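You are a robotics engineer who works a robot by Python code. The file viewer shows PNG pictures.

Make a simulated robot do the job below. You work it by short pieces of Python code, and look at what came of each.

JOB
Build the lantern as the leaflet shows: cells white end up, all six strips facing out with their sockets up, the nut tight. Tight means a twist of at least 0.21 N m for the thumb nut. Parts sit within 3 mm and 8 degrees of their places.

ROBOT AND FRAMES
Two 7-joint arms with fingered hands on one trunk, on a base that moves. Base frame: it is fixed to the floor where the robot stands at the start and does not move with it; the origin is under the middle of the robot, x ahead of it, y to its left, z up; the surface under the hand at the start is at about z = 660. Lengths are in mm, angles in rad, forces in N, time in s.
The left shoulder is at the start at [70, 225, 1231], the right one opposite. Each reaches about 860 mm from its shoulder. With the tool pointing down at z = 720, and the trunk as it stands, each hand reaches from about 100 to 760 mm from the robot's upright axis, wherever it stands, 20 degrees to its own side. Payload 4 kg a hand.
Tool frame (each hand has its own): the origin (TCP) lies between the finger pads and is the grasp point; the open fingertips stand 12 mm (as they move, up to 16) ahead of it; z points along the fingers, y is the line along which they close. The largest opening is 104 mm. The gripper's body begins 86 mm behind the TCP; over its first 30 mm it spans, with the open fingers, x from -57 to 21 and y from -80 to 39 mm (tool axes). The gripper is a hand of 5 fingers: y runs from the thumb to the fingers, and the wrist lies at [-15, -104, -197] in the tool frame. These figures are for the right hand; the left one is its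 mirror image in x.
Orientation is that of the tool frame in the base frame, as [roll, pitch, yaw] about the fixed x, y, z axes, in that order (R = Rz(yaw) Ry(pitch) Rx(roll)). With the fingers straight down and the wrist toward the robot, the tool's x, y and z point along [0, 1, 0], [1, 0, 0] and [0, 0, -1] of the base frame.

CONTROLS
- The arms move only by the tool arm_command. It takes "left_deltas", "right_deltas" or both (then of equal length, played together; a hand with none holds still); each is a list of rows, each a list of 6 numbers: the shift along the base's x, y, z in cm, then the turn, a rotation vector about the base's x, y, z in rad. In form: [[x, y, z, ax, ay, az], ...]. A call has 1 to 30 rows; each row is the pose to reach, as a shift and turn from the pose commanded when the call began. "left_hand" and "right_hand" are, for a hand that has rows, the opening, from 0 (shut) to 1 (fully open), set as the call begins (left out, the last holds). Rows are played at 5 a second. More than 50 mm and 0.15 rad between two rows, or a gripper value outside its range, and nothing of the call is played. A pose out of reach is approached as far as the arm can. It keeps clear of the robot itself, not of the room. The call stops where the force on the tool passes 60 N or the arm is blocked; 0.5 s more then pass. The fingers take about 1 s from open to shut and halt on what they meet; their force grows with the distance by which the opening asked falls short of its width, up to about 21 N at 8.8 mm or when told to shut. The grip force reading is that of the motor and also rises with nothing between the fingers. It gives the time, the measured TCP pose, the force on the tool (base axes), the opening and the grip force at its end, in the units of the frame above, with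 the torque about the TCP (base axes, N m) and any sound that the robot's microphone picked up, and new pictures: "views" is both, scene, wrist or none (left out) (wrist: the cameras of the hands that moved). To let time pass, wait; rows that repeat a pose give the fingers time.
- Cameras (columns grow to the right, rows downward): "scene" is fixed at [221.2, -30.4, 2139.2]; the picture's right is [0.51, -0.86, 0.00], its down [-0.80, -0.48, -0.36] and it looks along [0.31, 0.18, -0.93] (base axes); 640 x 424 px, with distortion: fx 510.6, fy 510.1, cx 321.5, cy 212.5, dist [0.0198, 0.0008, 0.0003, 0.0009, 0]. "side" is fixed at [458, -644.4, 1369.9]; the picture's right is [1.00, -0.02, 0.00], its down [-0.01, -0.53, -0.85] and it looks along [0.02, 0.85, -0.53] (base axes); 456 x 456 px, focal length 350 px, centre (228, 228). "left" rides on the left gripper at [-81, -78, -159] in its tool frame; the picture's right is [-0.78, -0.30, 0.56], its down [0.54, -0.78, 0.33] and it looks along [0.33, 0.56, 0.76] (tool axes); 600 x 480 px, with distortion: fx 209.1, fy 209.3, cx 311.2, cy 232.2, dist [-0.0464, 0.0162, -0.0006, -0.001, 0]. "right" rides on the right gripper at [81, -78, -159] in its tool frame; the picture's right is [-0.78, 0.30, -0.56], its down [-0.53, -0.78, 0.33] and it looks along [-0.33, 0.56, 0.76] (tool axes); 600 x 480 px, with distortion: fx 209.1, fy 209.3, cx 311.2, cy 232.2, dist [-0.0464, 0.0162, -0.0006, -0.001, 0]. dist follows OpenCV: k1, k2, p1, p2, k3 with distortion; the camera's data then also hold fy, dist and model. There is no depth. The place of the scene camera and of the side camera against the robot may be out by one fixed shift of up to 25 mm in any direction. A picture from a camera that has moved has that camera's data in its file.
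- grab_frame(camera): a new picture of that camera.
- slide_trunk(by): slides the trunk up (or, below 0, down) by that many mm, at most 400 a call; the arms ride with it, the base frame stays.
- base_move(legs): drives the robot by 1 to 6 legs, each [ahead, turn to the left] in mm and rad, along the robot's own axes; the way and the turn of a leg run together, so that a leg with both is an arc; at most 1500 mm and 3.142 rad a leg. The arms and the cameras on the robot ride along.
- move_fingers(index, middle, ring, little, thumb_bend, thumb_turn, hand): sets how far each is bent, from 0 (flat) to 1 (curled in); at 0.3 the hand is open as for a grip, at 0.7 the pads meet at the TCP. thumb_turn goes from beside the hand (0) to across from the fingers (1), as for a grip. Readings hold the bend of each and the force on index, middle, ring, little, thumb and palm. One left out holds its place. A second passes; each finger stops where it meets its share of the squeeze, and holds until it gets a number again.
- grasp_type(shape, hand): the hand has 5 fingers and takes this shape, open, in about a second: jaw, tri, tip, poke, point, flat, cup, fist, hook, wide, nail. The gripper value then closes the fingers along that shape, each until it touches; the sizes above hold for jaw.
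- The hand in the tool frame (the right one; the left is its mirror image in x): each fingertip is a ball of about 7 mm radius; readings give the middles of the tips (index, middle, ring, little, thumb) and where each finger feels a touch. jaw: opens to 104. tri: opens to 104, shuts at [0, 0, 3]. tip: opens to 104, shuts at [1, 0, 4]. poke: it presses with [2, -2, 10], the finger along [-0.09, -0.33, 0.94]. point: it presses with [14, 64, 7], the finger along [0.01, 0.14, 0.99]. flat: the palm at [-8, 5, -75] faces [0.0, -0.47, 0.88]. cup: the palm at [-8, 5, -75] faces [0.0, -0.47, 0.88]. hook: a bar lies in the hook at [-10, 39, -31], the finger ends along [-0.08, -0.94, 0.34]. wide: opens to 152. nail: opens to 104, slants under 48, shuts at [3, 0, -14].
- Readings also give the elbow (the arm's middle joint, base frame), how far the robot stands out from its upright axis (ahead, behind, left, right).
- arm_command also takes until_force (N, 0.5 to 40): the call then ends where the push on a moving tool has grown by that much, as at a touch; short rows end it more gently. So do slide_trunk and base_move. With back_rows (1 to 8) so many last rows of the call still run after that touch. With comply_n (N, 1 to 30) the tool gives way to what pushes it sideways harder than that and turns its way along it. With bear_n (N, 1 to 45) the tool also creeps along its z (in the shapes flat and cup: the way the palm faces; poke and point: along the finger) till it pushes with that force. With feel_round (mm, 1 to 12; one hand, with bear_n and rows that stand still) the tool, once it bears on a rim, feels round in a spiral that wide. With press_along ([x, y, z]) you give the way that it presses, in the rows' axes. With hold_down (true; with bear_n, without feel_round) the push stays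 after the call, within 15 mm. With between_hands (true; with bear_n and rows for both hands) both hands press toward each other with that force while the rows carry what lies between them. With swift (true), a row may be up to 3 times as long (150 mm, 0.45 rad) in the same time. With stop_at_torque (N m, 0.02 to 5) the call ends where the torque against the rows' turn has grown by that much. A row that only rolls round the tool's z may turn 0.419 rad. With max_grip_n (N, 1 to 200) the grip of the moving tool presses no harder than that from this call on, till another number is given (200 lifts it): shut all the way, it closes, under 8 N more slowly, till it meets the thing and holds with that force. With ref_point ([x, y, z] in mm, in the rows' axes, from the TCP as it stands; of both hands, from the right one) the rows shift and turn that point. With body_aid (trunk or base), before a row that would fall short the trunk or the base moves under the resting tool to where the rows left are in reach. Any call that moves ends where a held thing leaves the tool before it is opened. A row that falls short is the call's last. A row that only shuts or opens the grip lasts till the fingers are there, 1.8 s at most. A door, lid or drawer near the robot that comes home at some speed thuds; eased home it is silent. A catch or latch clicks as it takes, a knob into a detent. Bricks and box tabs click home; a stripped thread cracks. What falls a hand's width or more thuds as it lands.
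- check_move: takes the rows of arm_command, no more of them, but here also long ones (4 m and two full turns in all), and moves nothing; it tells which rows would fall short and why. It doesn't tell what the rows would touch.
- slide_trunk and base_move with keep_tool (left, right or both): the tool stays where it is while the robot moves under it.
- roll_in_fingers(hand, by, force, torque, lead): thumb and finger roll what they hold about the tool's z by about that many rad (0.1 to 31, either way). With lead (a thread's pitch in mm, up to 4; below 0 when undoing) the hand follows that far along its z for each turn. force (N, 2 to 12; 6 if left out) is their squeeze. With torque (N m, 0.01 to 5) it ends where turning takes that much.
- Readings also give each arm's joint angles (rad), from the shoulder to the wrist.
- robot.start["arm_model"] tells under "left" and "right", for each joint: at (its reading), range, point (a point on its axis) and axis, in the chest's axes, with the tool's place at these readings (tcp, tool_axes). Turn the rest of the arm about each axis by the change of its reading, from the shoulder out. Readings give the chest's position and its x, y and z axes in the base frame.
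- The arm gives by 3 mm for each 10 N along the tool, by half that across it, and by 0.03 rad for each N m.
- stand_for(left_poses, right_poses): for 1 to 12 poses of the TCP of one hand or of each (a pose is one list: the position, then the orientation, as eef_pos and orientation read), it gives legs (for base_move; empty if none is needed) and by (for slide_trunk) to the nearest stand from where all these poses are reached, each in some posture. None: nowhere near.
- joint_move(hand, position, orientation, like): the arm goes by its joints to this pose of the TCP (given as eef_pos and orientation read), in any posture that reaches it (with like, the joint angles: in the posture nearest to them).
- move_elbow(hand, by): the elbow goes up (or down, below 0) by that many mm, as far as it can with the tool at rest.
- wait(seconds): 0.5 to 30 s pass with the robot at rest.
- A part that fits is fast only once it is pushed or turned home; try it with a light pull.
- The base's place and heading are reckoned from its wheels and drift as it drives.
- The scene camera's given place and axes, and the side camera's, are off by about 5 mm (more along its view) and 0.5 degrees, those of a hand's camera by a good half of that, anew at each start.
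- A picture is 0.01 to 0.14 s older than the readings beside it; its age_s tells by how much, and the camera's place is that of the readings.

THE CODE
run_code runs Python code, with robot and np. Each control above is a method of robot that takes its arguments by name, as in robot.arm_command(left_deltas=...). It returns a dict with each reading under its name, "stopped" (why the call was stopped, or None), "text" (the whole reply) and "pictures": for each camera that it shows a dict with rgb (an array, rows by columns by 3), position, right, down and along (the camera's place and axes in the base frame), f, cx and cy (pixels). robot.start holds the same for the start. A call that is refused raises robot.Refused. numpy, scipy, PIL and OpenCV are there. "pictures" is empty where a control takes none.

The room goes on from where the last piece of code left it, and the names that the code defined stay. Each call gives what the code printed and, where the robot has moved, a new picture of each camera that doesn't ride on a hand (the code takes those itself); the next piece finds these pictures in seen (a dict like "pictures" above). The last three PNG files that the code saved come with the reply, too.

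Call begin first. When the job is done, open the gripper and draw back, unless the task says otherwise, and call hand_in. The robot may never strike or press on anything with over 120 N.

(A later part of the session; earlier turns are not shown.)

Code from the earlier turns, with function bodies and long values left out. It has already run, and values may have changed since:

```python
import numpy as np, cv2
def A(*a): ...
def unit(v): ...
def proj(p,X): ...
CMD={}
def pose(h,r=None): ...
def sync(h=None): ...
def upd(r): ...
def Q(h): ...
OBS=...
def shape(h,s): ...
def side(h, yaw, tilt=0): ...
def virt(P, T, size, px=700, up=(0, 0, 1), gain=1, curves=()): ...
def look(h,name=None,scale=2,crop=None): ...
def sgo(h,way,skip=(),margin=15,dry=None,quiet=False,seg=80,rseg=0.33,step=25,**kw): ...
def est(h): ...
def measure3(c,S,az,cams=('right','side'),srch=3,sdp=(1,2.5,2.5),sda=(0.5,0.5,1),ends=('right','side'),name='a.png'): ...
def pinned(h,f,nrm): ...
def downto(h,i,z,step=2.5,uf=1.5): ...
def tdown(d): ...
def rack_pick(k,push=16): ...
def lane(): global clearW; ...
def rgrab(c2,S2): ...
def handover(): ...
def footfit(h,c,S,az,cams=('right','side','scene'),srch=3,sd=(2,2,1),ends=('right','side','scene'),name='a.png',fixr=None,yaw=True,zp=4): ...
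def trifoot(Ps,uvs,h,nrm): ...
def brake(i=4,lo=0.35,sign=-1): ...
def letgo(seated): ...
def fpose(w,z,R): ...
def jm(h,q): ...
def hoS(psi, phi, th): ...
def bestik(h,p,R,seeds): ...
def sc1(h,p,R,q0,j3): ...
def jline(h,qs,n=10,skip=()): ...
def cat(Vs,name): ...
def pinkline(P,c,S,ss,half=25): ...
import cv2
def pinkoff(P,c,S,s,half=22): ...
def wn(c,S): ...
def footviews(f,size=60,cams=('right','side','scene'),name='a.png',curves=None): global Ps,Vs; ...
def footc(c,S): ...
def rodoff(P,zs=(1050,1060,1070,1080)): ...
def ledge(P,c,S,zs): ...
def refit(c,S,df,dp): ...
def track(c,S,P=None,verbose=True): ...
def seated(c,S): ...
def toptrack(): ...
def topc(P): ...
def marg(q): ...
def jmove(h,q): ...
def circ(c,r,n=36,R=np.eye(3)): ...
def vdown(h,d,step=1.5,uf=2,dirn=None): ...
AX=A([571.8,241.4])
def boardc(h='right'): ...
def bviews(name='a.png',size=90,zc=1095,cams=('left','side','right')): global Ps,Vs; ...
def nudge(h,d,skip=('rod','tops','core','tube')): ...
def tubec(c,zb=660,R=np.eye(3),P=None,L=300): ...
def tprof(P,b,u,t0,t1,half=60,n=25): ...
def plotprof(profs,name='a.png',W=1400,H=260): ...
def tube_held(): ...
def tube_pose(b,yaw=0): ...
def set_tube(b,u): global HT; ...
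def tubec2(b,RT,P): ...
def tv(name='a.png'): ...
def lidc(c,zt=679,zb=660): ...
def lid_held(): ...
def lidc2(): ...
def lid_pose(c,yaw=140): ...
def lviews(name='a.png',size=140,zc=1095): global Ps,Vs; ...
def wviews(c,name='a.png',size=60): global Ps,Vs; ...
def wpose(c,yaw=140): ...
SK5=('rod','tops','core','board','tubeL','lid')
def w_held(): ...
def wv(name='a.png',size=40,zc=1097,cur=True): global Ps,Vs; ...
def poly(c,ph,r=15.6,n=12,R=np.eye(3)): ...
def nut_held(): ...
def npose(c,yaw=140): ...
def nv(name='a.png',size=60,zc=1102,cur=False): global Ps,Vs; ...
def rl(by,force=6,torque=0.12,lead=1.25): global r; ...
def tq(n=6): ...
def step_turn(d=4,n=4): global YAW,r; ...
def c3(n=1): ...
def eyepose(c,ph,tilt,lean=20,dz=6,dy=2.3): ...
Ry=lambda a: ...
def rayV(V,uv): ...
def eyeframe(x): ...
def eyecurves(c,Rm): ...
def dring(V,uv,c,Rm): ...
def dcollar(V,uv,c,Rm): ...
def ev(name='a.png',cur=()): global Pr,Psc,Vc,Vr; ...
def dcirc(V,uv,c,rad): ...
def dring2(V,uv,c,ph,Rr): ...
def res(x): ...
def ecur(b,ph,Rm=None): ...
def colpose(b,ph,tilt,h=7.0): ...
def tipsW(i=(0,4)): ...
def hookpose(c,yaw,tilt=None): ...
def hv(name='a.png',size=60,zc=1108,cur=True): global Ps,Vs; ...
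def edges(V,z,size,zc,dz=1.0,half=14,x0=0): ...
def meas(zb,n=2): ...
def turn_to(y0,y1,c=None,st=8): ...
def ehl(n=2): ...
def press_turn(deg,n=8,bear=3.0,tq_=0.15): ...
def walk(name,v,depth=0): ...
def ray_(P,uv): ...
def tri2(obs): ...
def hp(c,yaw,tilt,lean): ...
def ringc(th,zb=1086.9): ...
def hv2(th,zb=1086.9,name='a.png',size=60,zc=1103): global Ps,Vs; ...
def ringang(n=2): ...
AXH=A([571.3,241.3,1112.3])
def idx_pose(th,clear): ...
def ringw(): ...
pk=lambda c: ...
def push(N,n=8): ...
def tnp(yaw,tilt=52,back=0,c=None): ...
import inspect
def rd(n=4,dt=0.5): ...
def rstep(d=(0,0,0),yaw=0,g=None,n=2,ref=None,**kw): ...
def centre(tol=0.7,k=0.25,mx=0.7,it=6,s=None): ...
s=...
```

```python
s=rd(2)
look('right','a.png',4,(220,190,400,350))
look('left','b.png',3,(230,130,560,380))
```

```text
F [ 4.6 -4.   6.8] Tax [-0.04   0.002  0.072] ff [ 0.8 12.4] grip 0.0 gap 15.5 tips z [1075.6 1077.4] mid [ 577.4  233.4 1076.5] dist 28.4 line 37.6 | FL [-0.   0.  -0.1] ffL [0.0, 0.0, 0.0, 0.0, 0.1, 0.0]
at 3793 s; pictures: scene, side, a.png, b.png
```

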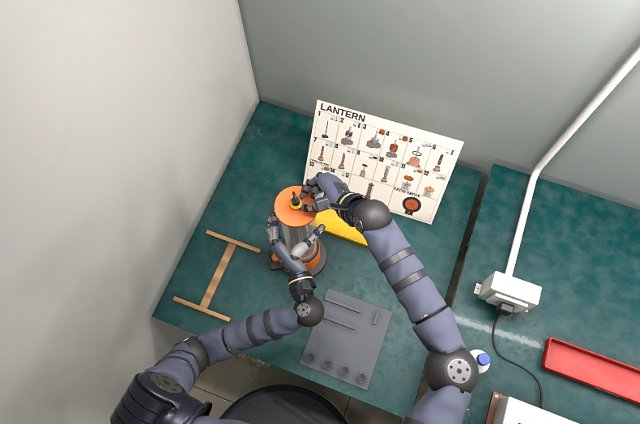

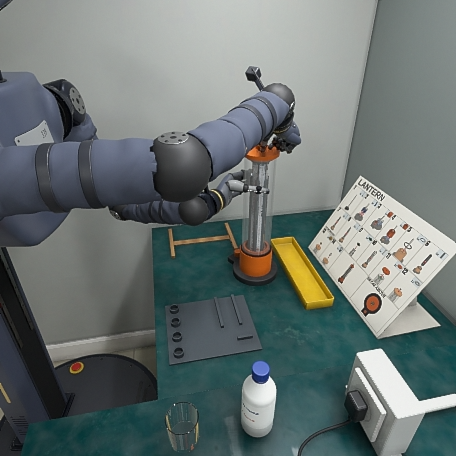

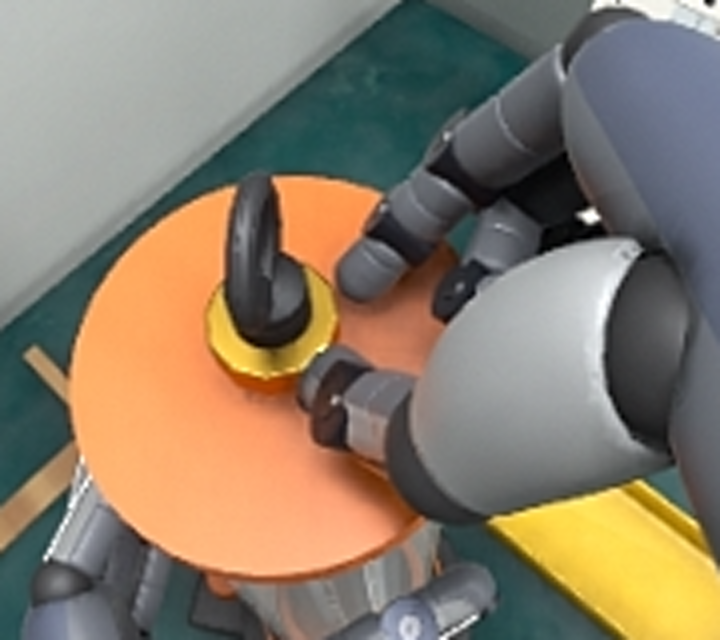

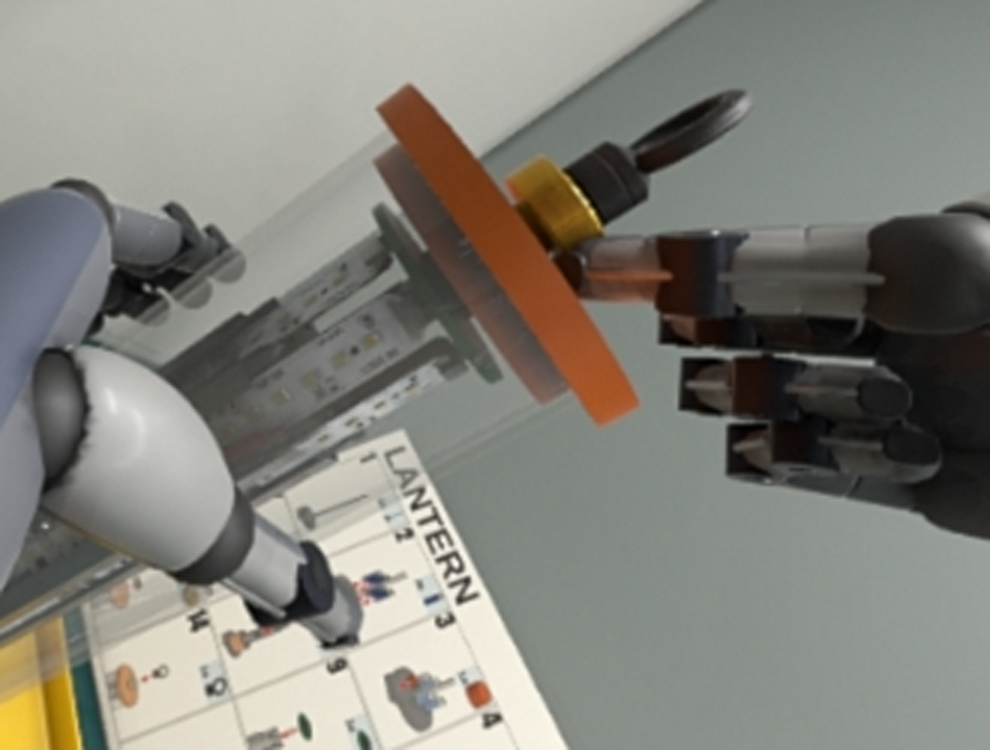

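```python
zb=-s['R'][:,2]; print(zb)
for i in range(4):
    rstep(zb*2.0,n=3); s=rd(1)
rstep(zb*14,n=6); s=rd(2)
sync('right')
look('right','a.png',4,(220,190,400,350))
look('left','b.png',3,(230,130,560,380))
```

```text
[ 0.35  -0.505  0.789]
STOP stopped in row 1 (right hand): the held thing left the tool; the commanded pose is now the measured one
F [-2.  -1.2  1.3] Tax [ 0.003  0.012 -0.053] ff [1.3 4.7] grip 7.6 gap 18.2 tips z [1078.1 1077. ] mid [ 573.4  232.3 1077.6] dist 27.9 line 36.2 | FL [ 0.   0.4 -0.3] ffL [0.1, 0.0, 0.0, 0.0, 0.0, 0.0]
STOP stopped in row 3 (right hand): the held thing left the tool; the commanded pose is now the measured one
F [-0.9 -1.  -0.3] Tax [ 0.043  0.018 -0.013] ff [0.  1.3] grip 0.1 gap 18.1 tips z [1078.6 1078.5] mid [ 575.3  232.3 1078.6] dist 32.3 line 37.3 | FL [-0.2 -0.2  0.2] ffL [0.0, 0.0, 0.0, 0.0, 0.2, 0.0]
F [-0.7 -1.3 -0. ] Tax [ 0.003 -0.012 -0.003] ff [0.  0.9] grip 0.1 gap 16.7 tips z [1079.  1078.4] mid [ 578.2  231.3 1078.7] dist 31.7 line 36.8 | FL [-0.1 -0.  -0.4] ffL [0.0, 0.0, 0.0, 0.0, 0.0, 0.1]
F [ 0.3  0.5 -0.1] Tax [0.039 0.011 0.031] ff [0.  0.2] grip 0.1 gap 15.5 tips z [1081.4 1081.5] mid [ 579.6  231.1 1081.5] dist 32.7 line 36.6 | FL [-0.2 -0.1 -0. ] ffL [0.1, 0.0, 0.0, 0.0, 0.1, 0.0]
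F [-0.   0.1 -0.1] Tax [ 0.02  -0.01   0.015] ff [0.  0.1] grip 0.1 gap 15.4 tips z [1090.8 1090.9] mid [ 583.1  223.9 1090.9] dist 32.7 line 36.6 | FL [-0.2  0.1 -0. ] ffL [0.0, 0.0, 0.1, 0.0, 0.0, 0.0]
at 3802 s; pictures: scene, side, a.png, b.png
```

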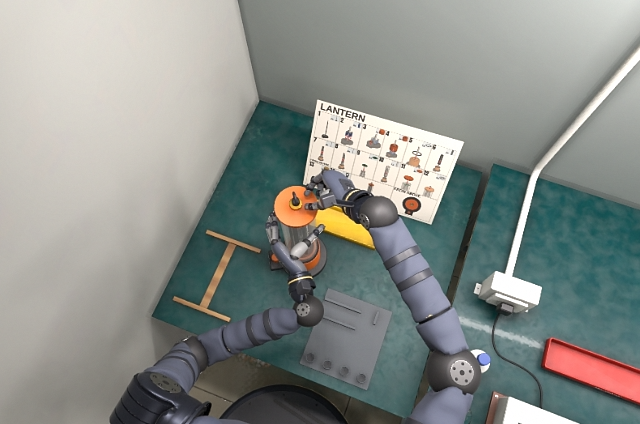

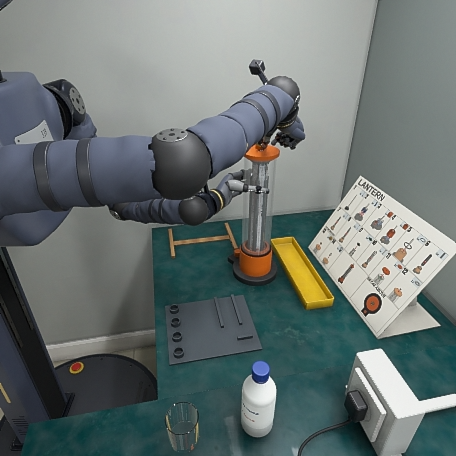

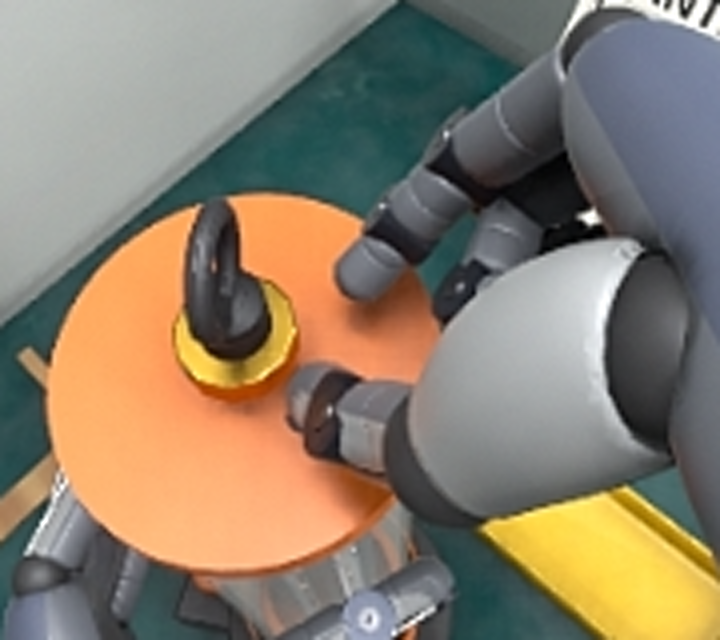

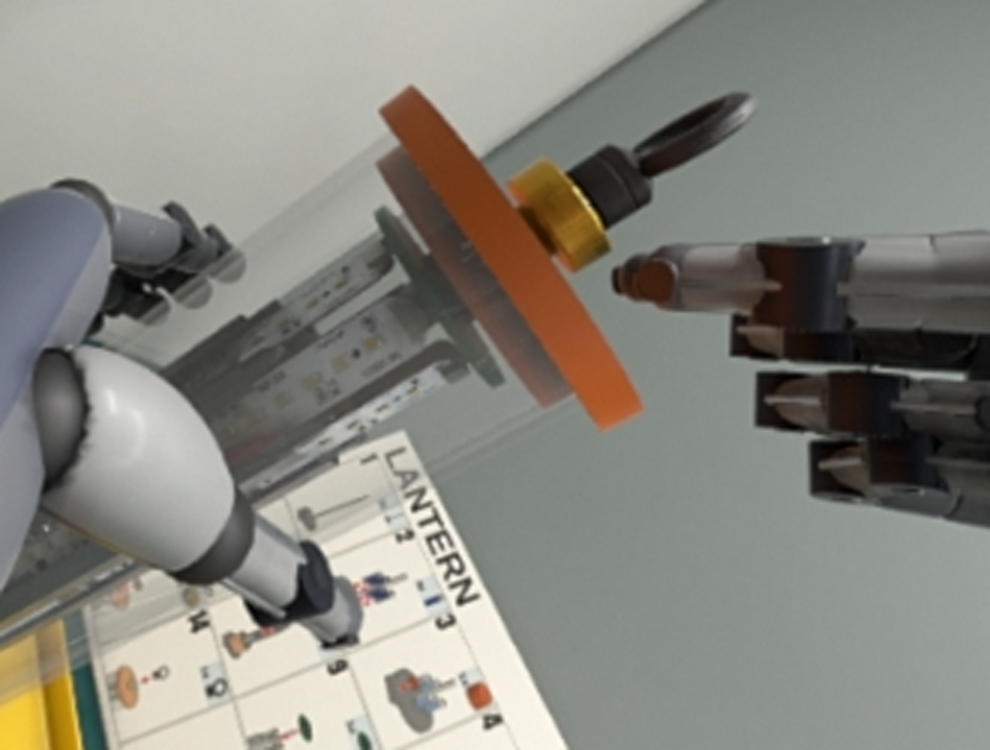

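```python
import types
L_=[]
for k,v in list(globals().items()):
    if isinstance(v,types.FunctionType) and v.__module__ in (None,'__main__',globals().get('__name__')):
        try: L_.append(k+str(inspect.signature(v))[:70])
        except: pass
print('; '.join(L_))
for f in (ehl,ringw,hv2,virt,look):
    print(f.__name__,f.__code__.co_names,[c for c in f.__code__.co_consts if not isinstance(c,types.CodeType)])
```

```text
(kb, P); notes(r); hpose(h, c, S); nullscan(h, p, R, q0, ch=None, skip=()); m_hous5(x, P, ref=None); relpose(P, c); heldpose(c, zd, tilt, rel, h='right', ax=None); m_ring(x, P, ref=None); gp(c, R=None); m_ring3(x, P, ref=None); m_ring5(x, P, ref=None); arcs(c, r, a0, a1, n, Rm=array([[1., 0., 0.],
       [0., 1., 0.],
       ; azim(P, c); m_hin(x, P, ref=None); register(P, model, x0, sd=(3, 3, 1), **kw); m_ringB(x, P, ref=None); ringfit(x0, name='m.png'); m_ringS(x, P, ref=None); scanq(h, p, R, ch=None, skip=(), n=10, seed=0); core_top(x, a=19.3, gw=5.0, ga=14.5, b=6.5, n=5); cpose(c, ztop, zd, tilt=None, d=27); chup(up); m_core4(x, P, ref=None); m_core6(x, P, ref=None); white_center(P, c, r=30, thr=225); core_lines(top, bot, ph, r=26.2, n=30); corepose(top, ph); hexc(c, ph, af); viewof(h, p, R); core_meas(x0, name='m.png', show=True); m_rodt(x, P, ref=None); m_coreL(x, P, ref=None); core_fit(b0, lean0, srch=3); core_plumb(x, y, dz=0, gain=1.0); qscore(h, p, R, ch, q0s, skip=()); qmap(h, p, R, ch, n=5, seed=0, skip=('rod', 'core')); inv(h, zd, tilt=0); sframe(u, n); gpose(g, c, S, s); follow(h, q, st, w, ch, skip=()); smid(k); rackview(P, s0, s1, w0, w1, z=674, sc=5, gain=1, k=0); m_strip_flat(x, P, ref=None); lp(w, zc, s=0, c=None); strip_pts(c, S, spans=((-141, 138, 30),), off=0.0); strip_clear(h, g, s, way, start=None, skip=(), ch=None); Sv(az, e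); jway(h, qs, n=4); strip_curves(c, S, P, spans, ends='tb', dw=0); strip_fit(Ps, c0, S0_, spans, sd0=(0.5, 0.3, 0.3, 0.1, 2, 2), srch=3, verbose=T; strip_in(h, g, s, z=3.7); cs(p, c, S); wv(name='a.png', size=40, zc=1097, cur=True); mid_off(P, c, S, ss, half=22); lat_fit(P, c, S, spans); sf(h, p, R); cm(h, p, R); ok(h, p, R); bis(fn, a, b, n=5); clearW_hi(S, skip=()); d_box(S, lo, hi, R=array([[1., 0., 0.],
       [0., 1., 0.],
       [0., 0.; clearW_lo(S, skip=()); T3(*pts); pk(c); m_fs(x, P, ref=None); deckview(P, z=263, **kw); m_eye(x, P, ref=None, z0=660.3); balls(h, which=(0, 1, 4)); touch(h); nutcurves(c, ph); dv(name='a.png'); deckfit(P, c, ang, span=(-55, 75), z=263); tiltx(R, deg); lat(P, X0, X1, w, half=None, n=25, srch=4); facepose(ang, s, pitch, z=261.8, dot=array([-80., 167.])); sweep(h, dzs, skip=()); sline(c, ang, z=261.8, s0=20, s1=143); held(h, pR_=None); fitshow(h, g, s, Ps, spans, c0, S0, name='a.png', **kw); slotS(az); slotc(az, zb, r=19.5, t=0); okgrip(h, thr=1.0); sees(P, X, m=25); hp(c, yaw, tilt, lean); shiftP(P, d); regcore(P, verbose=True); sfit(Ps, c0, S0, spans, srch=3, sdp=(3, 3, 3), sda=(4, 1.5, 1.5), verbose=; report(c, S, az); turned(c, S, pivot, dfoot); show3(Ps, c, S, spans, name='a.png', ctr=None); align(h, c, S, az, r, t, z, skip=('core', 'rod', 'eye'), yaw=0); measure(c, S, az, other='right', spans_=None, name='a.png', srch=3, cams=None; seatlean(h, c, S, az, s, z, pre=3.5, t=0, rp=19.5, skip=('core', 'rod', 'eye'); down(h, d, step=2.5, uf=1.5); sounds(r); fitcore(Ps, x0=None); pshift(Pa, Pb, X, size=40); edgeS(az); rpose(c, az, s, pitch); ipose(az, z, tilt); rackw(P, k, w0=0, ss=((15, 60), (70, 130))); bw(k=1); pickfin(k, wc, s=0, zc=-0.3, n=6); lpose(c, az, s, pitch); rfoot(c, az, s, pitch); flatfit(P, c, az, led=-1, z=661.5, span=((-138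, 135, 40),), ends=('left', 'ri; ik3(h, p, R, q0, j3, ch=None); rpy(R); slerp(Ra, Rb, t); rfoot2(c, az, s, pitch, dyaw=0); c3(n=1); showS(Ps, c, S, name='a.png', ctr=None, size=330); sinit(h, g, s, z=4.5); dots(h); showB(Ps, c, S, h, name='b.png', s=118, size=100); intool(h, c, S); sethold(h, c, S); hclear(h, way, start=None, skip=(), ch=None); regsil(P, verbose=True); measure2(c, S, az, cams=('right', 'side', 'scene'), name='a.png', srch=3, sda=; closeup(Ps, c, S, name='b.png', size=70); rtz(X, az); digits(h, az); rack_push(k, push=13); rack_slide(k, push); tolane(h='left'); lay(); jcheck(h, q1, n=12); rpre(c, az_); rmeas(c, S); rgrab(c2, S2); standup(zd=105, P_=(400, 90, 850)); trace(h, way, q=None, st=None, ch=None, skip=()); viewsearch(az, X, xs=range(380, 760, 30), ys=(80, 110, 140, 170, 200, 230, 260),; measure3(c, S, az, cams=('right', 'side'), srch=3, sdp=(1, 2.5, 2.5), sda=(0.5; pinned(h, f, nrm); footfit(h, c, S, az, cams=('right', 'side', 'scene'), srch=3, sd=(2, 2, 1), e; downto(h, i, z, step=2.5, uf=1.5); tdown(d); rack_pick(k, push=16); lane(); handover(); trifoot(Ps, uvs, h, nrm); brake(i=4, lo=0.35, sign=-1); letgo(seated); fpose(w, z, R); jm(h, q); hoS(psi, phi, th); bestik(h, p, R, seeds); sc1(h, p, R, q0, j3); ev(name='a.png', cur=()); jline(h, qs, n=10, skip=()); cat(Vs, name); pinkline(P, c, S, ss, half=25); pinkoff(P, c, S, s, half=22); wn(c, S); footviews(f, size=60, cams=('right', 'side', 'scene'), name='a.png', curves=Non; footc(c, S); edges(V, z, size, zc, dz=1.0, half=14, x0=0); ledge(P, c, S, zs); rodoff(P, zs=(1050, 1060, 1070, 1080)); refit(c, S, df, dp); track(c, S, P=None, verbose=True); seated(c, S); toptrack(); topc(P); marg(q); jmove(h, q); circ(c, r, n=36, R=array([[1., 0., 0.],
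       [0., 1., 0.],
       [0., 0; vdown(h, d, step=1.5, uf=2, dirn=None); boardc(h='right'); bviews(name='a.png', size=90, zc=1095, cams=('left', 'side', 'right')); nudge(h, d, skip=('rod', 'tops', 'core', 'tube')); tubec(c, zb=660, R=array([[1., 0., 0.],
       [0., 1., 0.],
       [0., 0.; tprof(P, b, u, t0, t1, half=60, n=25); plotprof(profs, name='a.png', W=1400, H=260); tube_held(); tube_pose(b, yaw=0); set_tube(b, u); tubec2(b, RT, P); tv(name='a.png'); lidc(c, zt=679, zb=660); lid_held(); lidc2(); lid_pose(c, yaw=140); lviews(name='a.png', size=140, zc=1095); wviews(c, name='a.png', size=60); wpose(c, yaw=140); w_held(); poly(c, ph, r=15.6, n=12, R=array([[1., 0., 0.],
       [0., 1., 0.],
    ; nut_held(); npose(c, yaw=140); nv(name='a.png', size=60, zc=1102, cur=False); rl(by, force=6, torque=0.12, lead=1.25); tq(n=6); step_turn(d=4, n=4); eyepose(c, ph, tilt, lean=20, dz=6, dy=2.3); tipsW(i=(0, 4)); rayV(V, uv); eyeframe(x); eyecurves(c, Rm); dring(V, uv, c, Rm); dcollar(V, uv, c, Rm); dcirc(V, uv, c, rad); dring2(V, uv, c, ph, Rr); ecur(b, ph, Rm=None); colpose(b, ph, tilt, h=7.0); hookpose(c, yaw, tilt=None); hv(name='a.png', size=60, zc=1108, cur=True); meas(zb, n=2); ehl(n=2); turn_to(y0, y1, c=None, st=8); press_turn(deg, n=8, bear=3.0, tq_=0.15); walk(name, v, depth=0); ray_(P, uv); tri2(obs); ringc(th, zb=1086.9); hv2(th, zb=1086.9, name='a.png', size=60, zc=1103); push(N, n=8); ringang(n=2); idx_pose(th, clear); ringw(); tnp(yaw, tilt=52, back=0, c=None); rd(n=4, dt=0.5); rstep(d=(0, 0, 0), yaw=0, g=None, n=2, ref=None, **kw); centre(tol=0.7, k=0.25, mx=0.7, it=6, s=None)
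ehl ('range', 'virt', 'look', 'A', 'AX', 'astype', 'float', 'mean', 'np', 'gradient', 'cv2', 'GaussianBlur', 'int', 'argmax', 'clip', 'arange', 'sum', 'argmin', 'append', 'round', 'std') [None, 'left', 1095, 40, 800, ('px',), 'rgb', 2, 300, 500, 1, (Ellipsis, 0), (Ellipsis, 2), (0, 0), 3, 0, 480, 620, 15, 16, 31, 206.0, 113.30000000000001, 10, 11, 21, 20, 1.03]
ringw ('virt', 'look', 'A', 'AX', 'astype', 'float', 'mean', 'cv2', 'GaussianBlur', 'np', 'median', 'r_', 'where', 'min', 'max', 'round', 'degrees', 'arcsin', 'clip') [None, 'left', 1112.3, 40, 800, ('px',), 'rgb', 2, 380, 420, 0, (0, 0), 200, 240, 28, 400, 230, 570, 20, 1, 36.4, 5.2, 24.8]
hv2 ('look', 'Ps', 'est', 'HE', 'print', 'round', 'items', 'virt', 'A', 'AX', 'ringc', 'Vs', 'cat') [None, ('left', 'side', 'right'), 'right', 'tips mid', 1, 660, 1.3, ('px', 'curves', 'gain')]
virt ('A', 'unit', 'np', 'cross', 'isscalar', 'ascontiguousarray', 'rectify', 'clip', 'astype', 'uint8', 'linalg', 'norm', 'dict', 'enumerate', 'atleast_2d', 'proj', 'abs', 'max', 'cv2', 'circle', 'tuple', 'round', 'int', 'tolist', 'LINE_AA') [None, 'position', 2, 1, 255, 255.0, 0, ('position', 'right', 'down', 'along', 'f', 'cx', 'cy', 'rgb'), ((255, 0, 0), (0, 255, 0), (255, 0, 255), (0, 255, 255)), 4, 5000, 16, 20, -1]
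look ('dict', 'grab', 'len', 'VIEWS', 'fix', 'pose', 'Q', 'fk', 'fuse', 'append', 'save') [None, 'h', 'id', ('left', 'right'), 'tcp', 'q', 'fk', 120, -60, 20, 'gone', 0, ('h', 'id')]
at 3802 s; pictures: none, as the robot has not moved
```

```python
rstep(zb*20,n=6); sync('right'); s=rd(1)
from scipy.optimize import least_squares
from scipy.ndimage import map_coordinates
def lidfit(P,z=1069.3,c0=None,r=50,rng=None,show=None):
    c=np.array(AX[:2] if c0 is None else c0,float)
    im=P['rgb'].astype(float); o=im[...,0]-0.5*(im[...,1]+im[...,2])
    for it,w in enumerate((14,5,3)):
        pts=[]
        for a in np.radians(np.arange(0,360,5)):
            rr=np.arange(r-w,r+w,0.2); X=np.c_[c[0]+rr*np.cos(a),c[1]+rr*np.sin(a),np.full(len(rr),z)]
            uv=proj(P,X)[:,:2]; v=map_coordinates(o,[uv[:,1],uv[:,0]],order=1)
            g=np.gradient(cv2.GaussianBlur(v[:,None],(0,0),2)[:,0]); i=np.argmin(g)
            if v[0]>50 and v[-1]<25 and 0<i<len(g)-1: pts.append(X[i,:2])
        pts=np.array(pts)
        if rng is not None:
            d=pts-c; camd=unit(np.array(P['position'][:2])-c); pts=pts[(d@camd)/r<rng]
        f=least_squares(lambda x:np.linalg.norm(pts-x,axis=1)-r,c,loss='soft_l1',f_scale=0.4); c=f.x
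    return c,len(pts),np.std(f.fun)
Pr=look('right'); Pl=look('left')
print(lidfit(Pr,c0=(566,247),rng=0.1))
c_=lidfit(Pr,c0=(566,247),rng=0.1)[0]
cur=[circ(A([*c_,1069.3]),50),circ(A([*c_,1084.9]),15),circ(A([*c_,1075]),15)]
cat([virt(Pr,A([*c_,1080]),130,px=600,curves=cur),virt(Pl,A([*c_,1080]),130,px=600,curves=cur)],'a.png')
```

```text
F [-0.5  0.3 -0. ] Tax [-0.031 -0.021 -0.01 ] ff [0. 0.] grip 0.0 gap 15.4 tips z [1106.6 1106.7] mid [ 589.7  215.6 1106.7] dist 32.7 line 36.6 | FL [-0.4 -0.1 -0.1] ffL [0.0, 0.0, 0.1, 0.1, 0.0, 0.1]
(array([550.413, 247.26 ]), 25, np.float64(1.0353976829372142))
at 3804 s; pictures: scene, side, a.png
```

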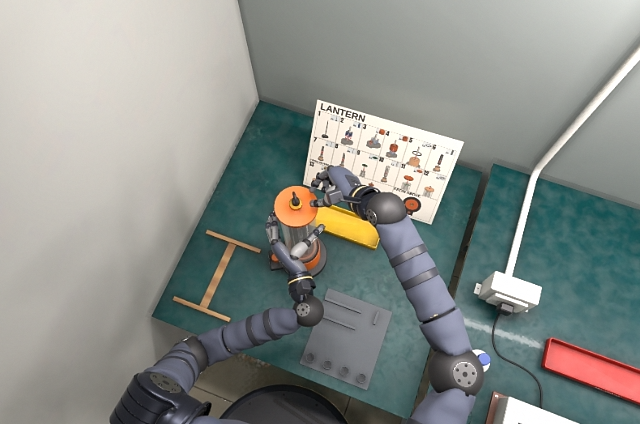

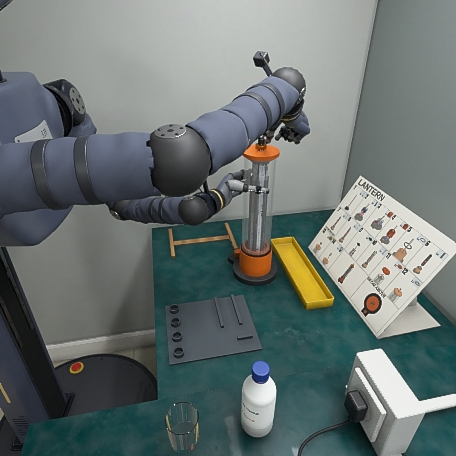

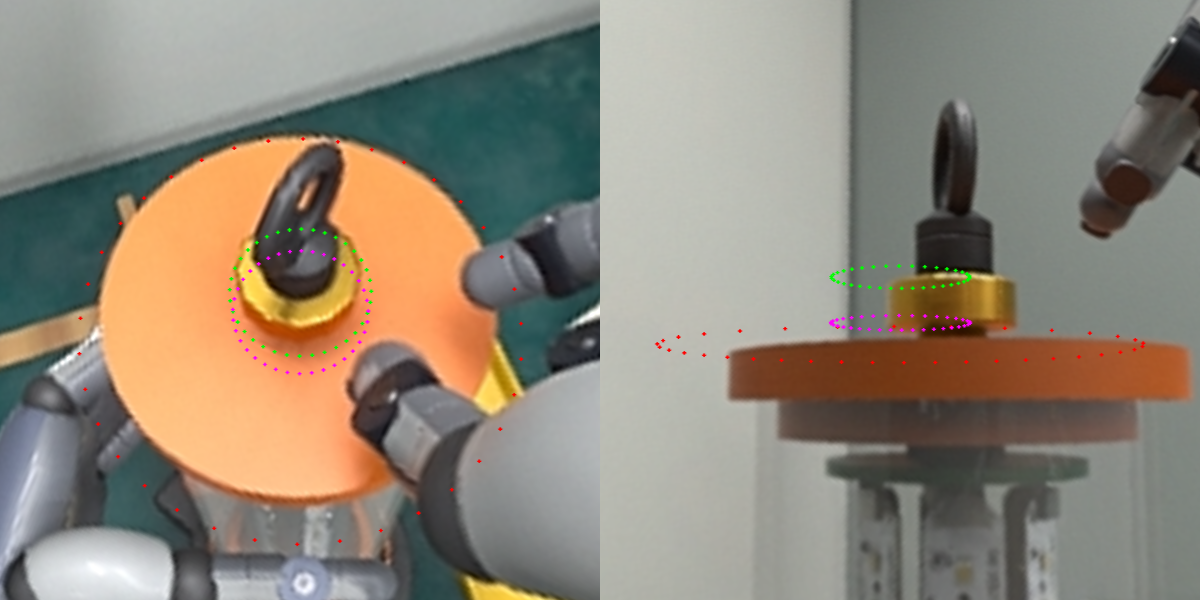

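```python
raw=robot.grab_frame(camera='right')['pictures']['right']
print(raw['position'],raw['along'],raw['f'])
print(Pr['position'],Pr['along'],Pr['f'])
upd(robot.wait(seconds=0.5)); sync('right')
Pr=look('right'); print(Pr['position'],Pr['along'],Pr['f'])
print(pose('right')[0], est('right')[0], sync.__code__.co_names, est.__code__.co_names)
```

```text
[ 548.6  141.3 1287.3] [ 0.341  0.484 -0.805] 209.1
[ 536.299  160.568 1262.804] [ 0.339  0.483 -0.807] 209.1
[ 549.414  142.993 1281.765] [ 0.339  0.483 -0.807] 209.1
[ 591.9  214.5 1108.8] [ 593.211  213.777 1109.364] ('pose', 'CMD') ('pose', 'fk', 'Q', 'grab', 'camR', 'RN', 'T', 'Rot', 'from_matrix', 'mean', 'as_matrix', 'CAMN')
at 3805 s; pictures: scene, side
```

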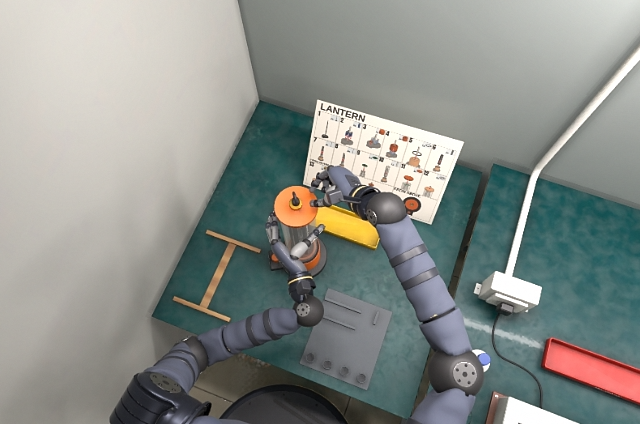

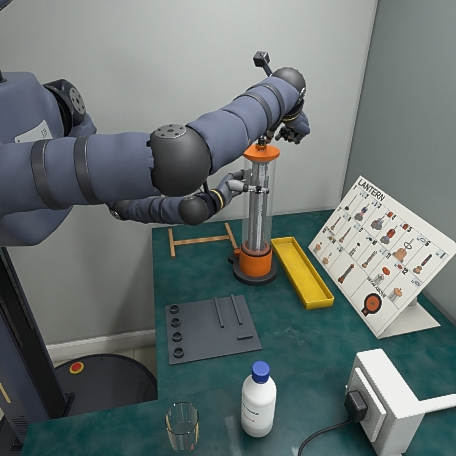

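```python
_rd0=rd; _rs0=rstep
def rd(n=4,dt=0.5):
    s=_rd0(n,dt); upd(s['r']); return s
def rstep(*a,**k):
    r=_rs0(*a,**k); upd(r); return r
Pr=look('right'); Pl=look('left')
c_,n_,sd_=lidfit(Pr,c0=(566,247),rng=0.3); print(c_,n_,sd_)
cur=[circ(A([*c_,1069.3]),50),circ(A([*c_,1084.9]),15),circ(A([*c_,1075]),15)]
cat([virt(Pr,A([*c_,1080]),130,px=600,curves=cur),virt(Pl,A([*c_,1080]),130,px=600,curves=cur)],'a.png')
```

```text
[565.242 243.948] 34 0.35146676264378346
at 3805 s; pictures: a.png
```

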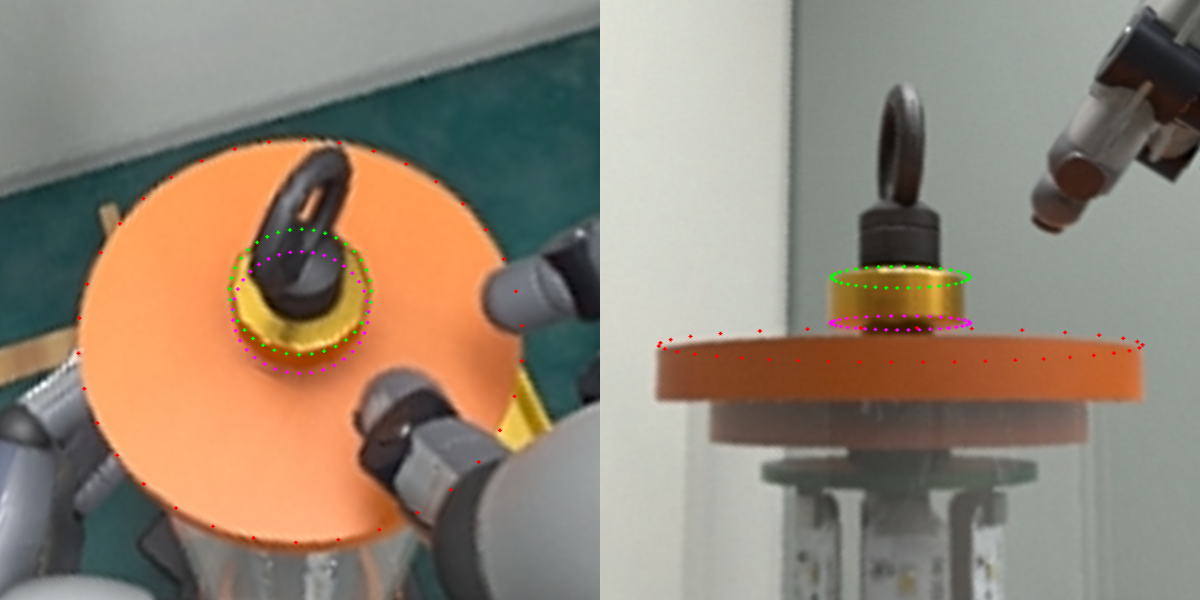

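```python
print(type(AX),AX,AXH)
AX_old=AX; AX=type(AX)((565.2,244.0)) if isinstance(AX,(tuple,list)) else np.array([565.2,244.0])
AXH=np.array([564.7,243.9]) if len(np.atleast_1d(AXH))==2 else AXH
print(ringw(), ehl())
hv2(46,name='a.png')
print([ (k,v) for k,v in OBS.items()] if isinstance(OBS,dict) else OBS)
print(SK5)
```

```text
<class 'numpy.ndarray'> [571.8 241.4] [ 571.3  241.3 1112.3]
(np.float64(10.4), np.float64(0.1), np.float64(48.5)) (8.93, 0.01)
tips mid [ 590.7  215.3 1105.7]
[('rod', (array([571.8, 241.4]), 6, 1095)), ('base', (array([572.3, 241. ]), 71, 683)), ('bottle', ((514, -297), 45, 900)), ('glass', ((387, -319), 45, 820)), ('box', ((765, -330), 100, 895)), ('tray1', ((680, 350), 50, 693)), ('tray2', ((700, 240), 50, 693)), ('tray3', ((725, 110), 50, 693)), ('mat', ((430, 10), 110, 690)), ('dev', ((430, -520), 140, 880)), ('knob', (array([515.595, 302.903]), 12, 700)), ('housing', (array([572.1, 240.6]), 50, 756)), ('lip', (array([572.1, 240.6]), 39.5, 766)), ('core', (array([571.8, 240.5]), 27, 1006)), ('tops', (array([571.8, 241.4]), 24, 1045)), ('board', (array([571.8, 241.4]), 30, 1056)), ('tubeL', (array([571.8, 241.4]), 44, 1059)), ('lid', (array([571.8, 241.4]), 51, 1070))]
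('rod', 'tops', 'core', 'board', 'tubeL', 'lid')
at 3805 s; pictures: a.png
```

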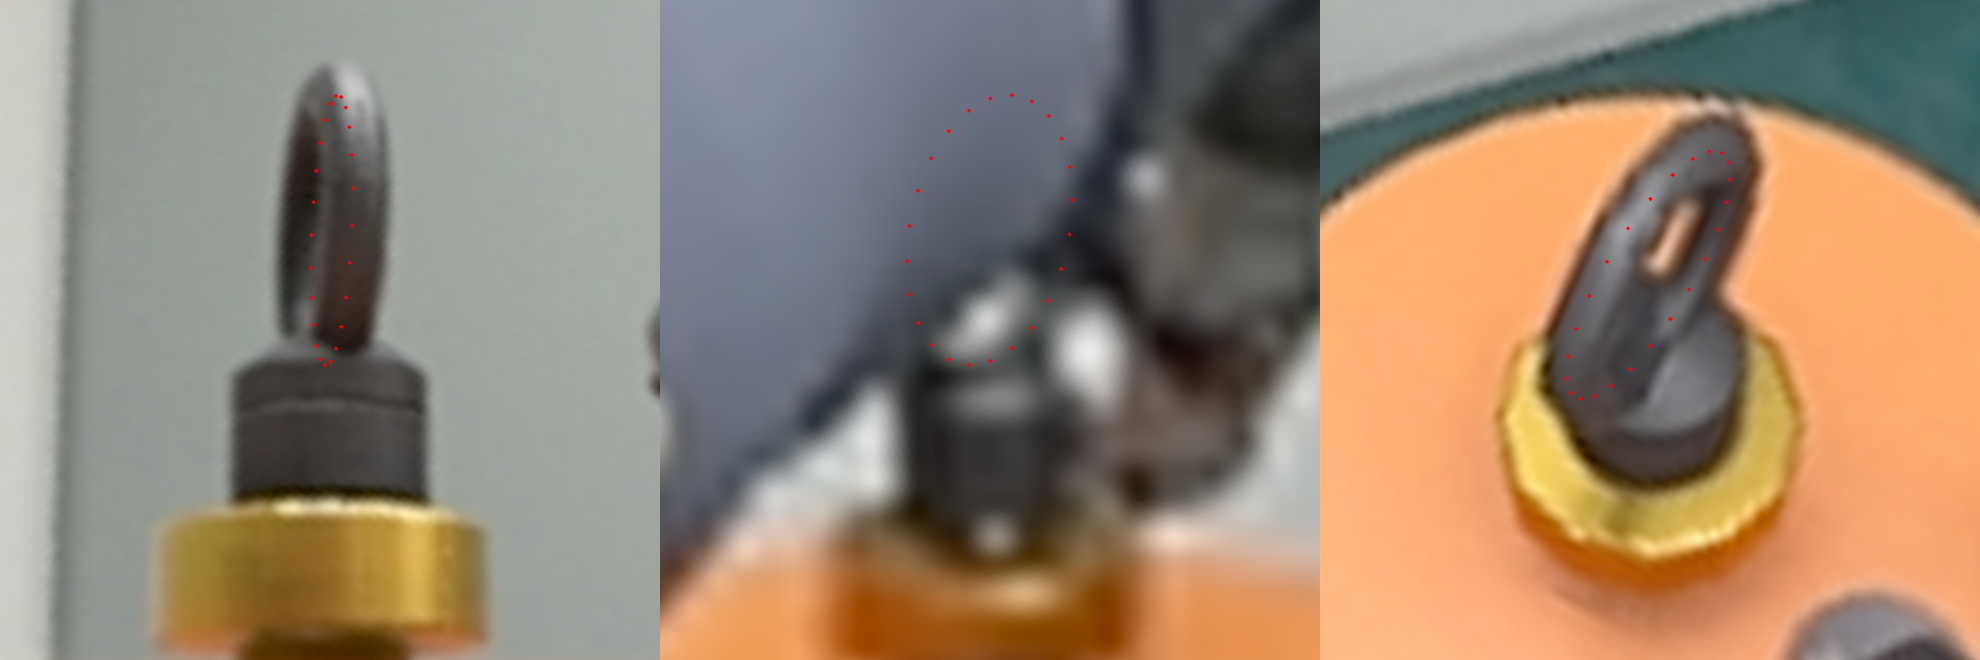

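```python
dAX=AX-AX_old
OBS2=[]
for k,v in (OBS.items() if isinstance(OBS,dict) else OBS):
    if k in ('rod','base','knob','housing','lip','core','tops','board','tubeL','lid'):
        v=(np.array(v[0],float)+dAX,v[1],v[2])
    OBS2.append((k,v))
for k,v in OBS2: OBS[k]=v
AXH=np.array([564.7,243.9,1112.3])
sync('right')
p0,R0=CMD['right']
way=[(p0+A([8,-12,45]),R0),(A([AX[0]+10,AX[1]-12,1165]),side('right',140,90))]
print(sgo('right',way,skip=SK5,dry=True))
```

```text
Traceback (most recent call last):
  File "code671", line 12, in <module>
    print(sgo('right',way,skip=SK5,dry=True))
          ~~~^^^^^^^^^^^^^^^^^^^^^^^^^^^^^^^
  File "code71", line 26, in sgo
    q,st,ch=dry if dry else (Q(h),CMD[h],None)
    ^^^^^^^
TypeError: cannot unpack non-iterable bool object
at 3805 s; pictures: none, as the robot has not moved
```

```python
out=sgo('right',way,skip=SK5,dry=(Q('right'),CMD['right'],None))
print(out)
```

```text
dry [ 575.  232. 1165.] (136.7, 'arm') 0 elbow moves [] [ 1.92 -0.27 -1.51  0.79  1.7  -1.15  0.24] elbow [ 364. -118. 1293.] arm/body 166 174
(array([ 1.921, -0.267, -1.515,  0.792,  1.695, -1.149,  0.24 ]), (array([ 575.2,  232. , 1165. ]), array([[-0.766,  0.643,  0.   ],
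       [ 0.643,  0.766,  0.   ],
       [ 0.   , -0.   , -1.   ]])), None, (136.7, 'arm'), 0)
at 3805 s; pictures: none, as the robot has not moved
```

```python
sgo('right',way,skip=SK5)
r=shape('right','tri')
for g in (0.45,0.3,0.22,0.14):
    r=rstep(g=g,n=6); r=robot.wait(seconds=0.5); upd(r)
    print(g,r['right_finger_gap'],r['right_fingertips'],r['right_bend'])
r=rstep(g=0.42,n=6)
look('right','a.png',2); look('left','b.png',2)
```

```text
R t=3808 p [577.3, 232.1, 1167.4] F [0.4, 0.5, -0.7] T [-0.04, -0.02, 0.01] gap 15.4 grip 0.0 ff [0.1, 0.0, 0.0, 0.1, 0.0, 0.1]  
  q [ 1.937 -0.274 -1.557  0.777  1.74  -1.133  0.229] elbow [358.2, -118.8, 1298.1] out [639.0, 270.0, 374.0, 308.0] chest z 1187.6 clear (np.float64(60.93925498442006), 'rod')
0.45 46.6 [[9.0, 30.7, 3.4], [-8.7, 29.1, 3.5], [-23.7, -6.8, -55.4], [-36.2, -7.6, -61.0], [0.0, -30.6, 4.0]] [0.52, 0.52, 0.95, 0.96, 0.51, 1.0]
0.3 31.0 [[8.4, 22.7, 3.6], [-8.4, 22.5, 3.8], [-23.7, -6.8, -55.4], [-35.8, -8.3, -62.1], [-0.4, -23.1, 3.7]] [0.58, 0.58, 0.95, 0.96, 0.58, 1.0]
0.22 24.0 [[7.7, 17.9, 4.5], [-8.9, 18.3, 3.6], [-23.7, -6.8, -55.4], [-35.8, -8.3, -62.1], [0.4, -18.5, 3.3]] [0.61, 0.62, 0.95, 0.96, 0.61, 1.0]
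0.14 13.2 [[8.4, 14.6, 3.8], [-8.6, 13.5, 3.8], [-24.6, -6.5, -56.0], [-35.8, -8.3, -62.1], [0.5, -14.9, 3.0]] [0.64, 0.65, 0.95, 0.96, 0.65, 1.0]
at 3821 s; pictures: scene, side, a.png, b.png
```

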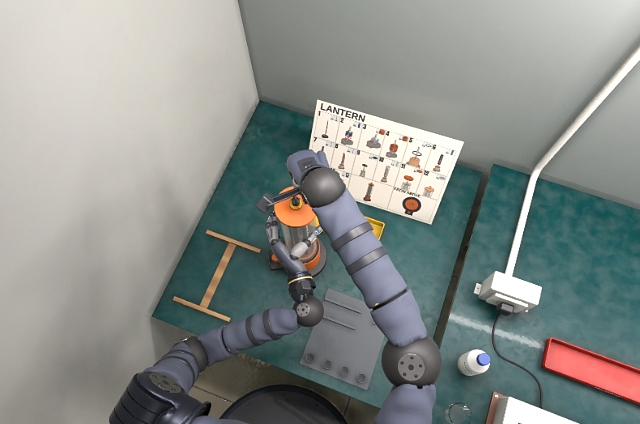

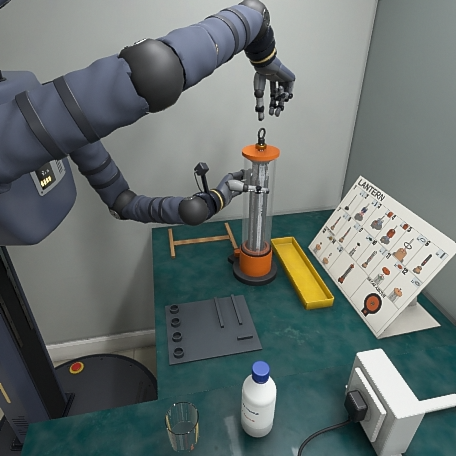

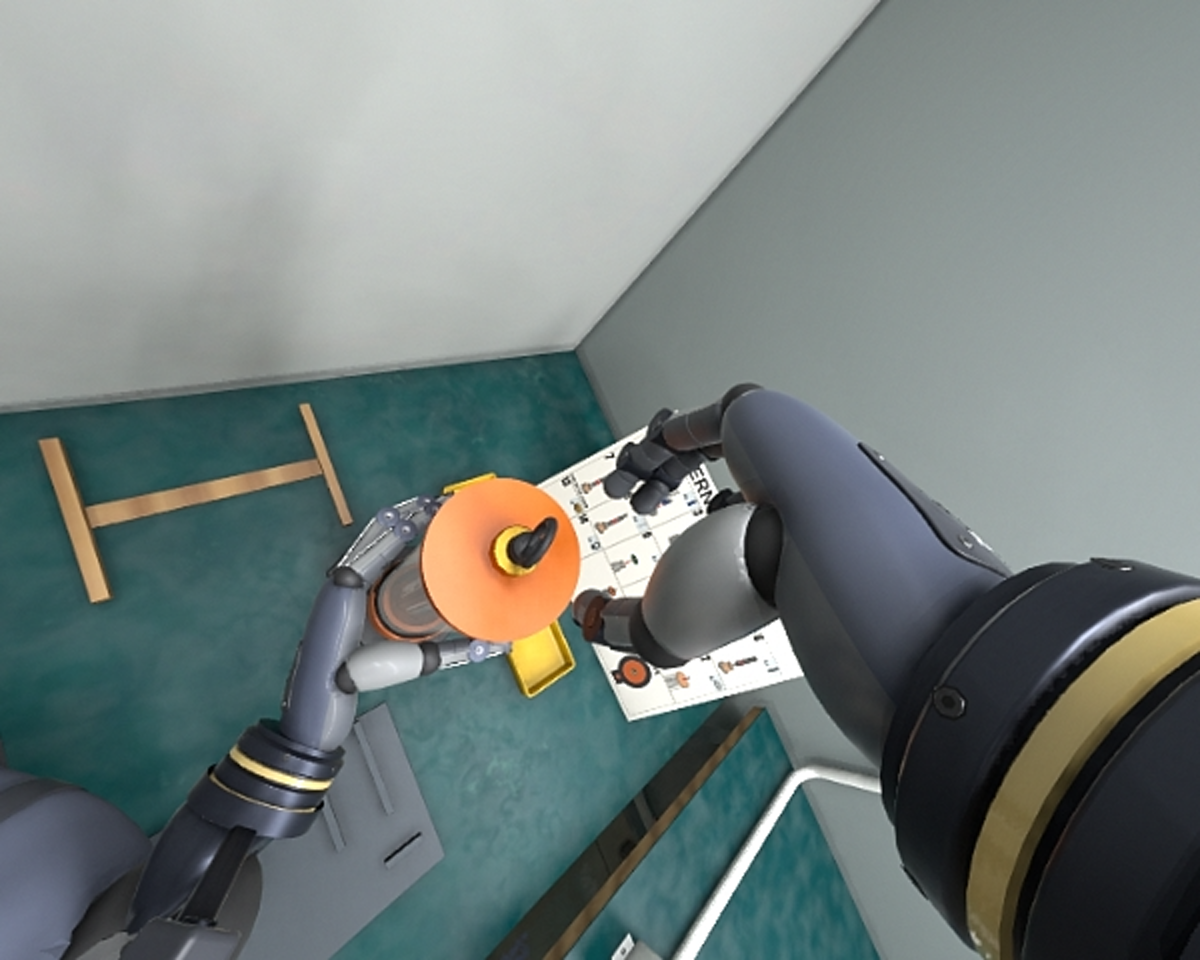

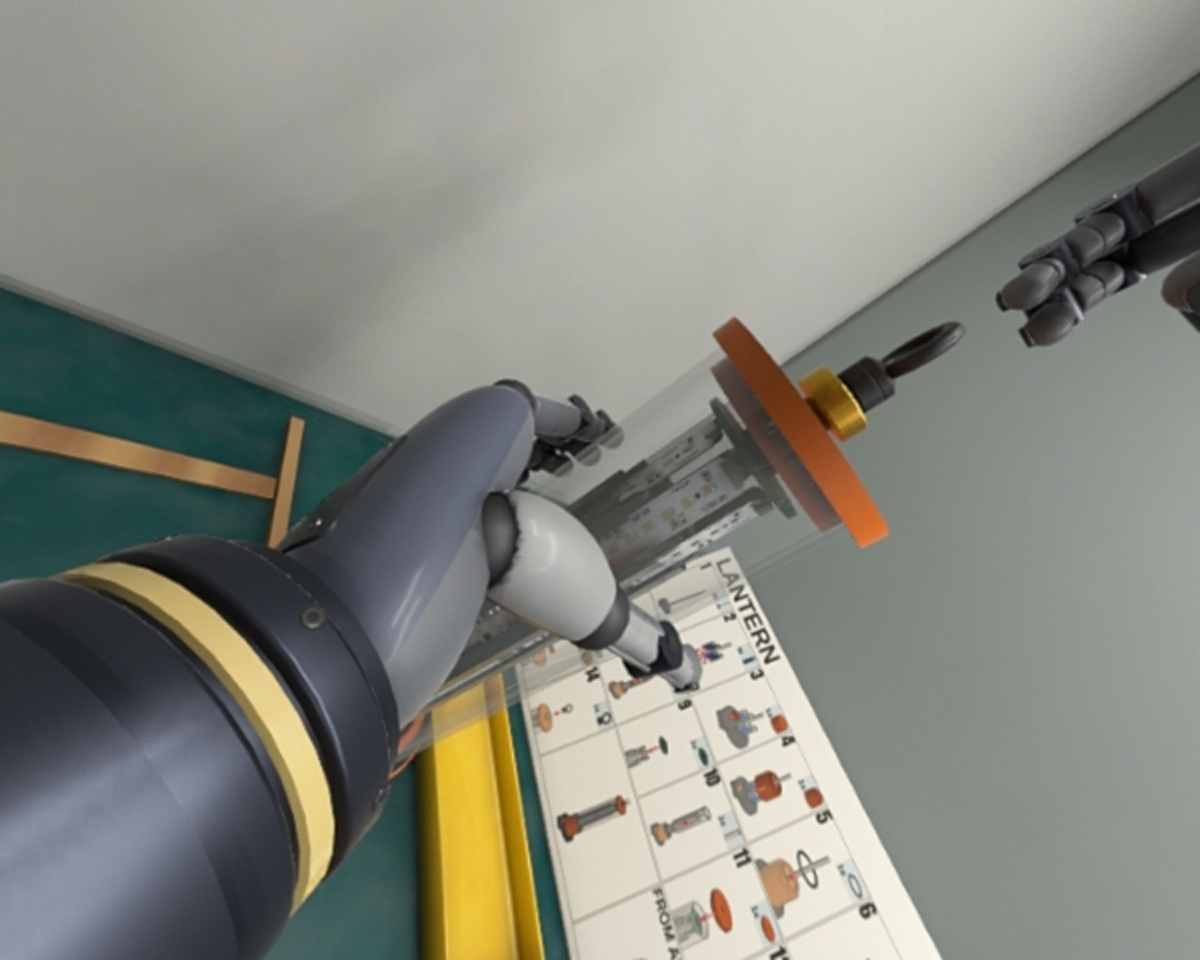

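```python
def lstep(d=(0,0,0),g=None,n=2,**kw):
    rows=[[*(np.array(d)/10*min(1,(i+1)/max(1,n-1))),0,0,0] for i in range(n)]
    a=dict(left_deltas=[[float(x) for x in r_] for r_ in rows],**kw)
    if g is not None: a['left_hand']=g
    r=robot.arm_command(**a); upd(r)
    if r['stopped']: print('STOP',r['stopped'])
    return r
def ld(n=2):
    out=[robot.wait(seconds=0.5) for _ in range(n)]; r=out[-1]; upd(r)
    F=np.mean([o['left_mean force'] for o in out],0); T=np.mean([o['left_wrist_torque'] for o in out],0)
    print('L F',F.round(1),'T',T.round(2),'gap',r['left_finger_gap'],'grip',r['left_finger_force'],'ff',r['left_finger forces'],'p',r['left_eef_pos'],'tips',[r['left_fingertips'][i] for i in (0,1,4)])
    return F,r
for g in (0.9,0.865,0.83,0.795):
    lstep(g=g,n=5,max_grip_n=12); F,r=ld(2)
    if np.linalg.norm(F)>1.2 or max(r['left_finger forces'])>1: break
```

```text
L F [-0.1 -0.1  0.1] T [ 0.02 -0.01  0.02] gap 91.2 grip 0.0 ff [0.0, 0.1, 0.0, 0.0, 0.0, 0.0] p [566.7, 243.8, 979.5] tips [[-5.3, 54.1, 3.6], [10.8, 53.4, 3.8], [0.0, -55.0, 2.0]]
L F [ 0.2 -0.1 -0.1] T [0.01 0.01 0.  ] gap 90.1 grip 0.1 ff [0.1, 0.0, 0.1, 0.0, 0.0, 0.0] p [566.7, 243.8, 979.5] tips [[-5.8, 52.1, 4.2], [11.2, 51.7, 4.1], [0.3, -52.5, 3.4]]
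L F [-1.4  2.6 -0.1] T [ 0.14  0.09 -0.05] gap 83.2 grip 0.5 ff [0.0, 0.0, 0.0, 3.8, 0.7, 0.0] p [566.8, 246.0, 979.0] tips [[-5.9, 48.4, 3.9], [11.5, 49.1, 3.9], [0.4, -51.1, 2.6]]
at 3828 s; pictures: scene, side
```

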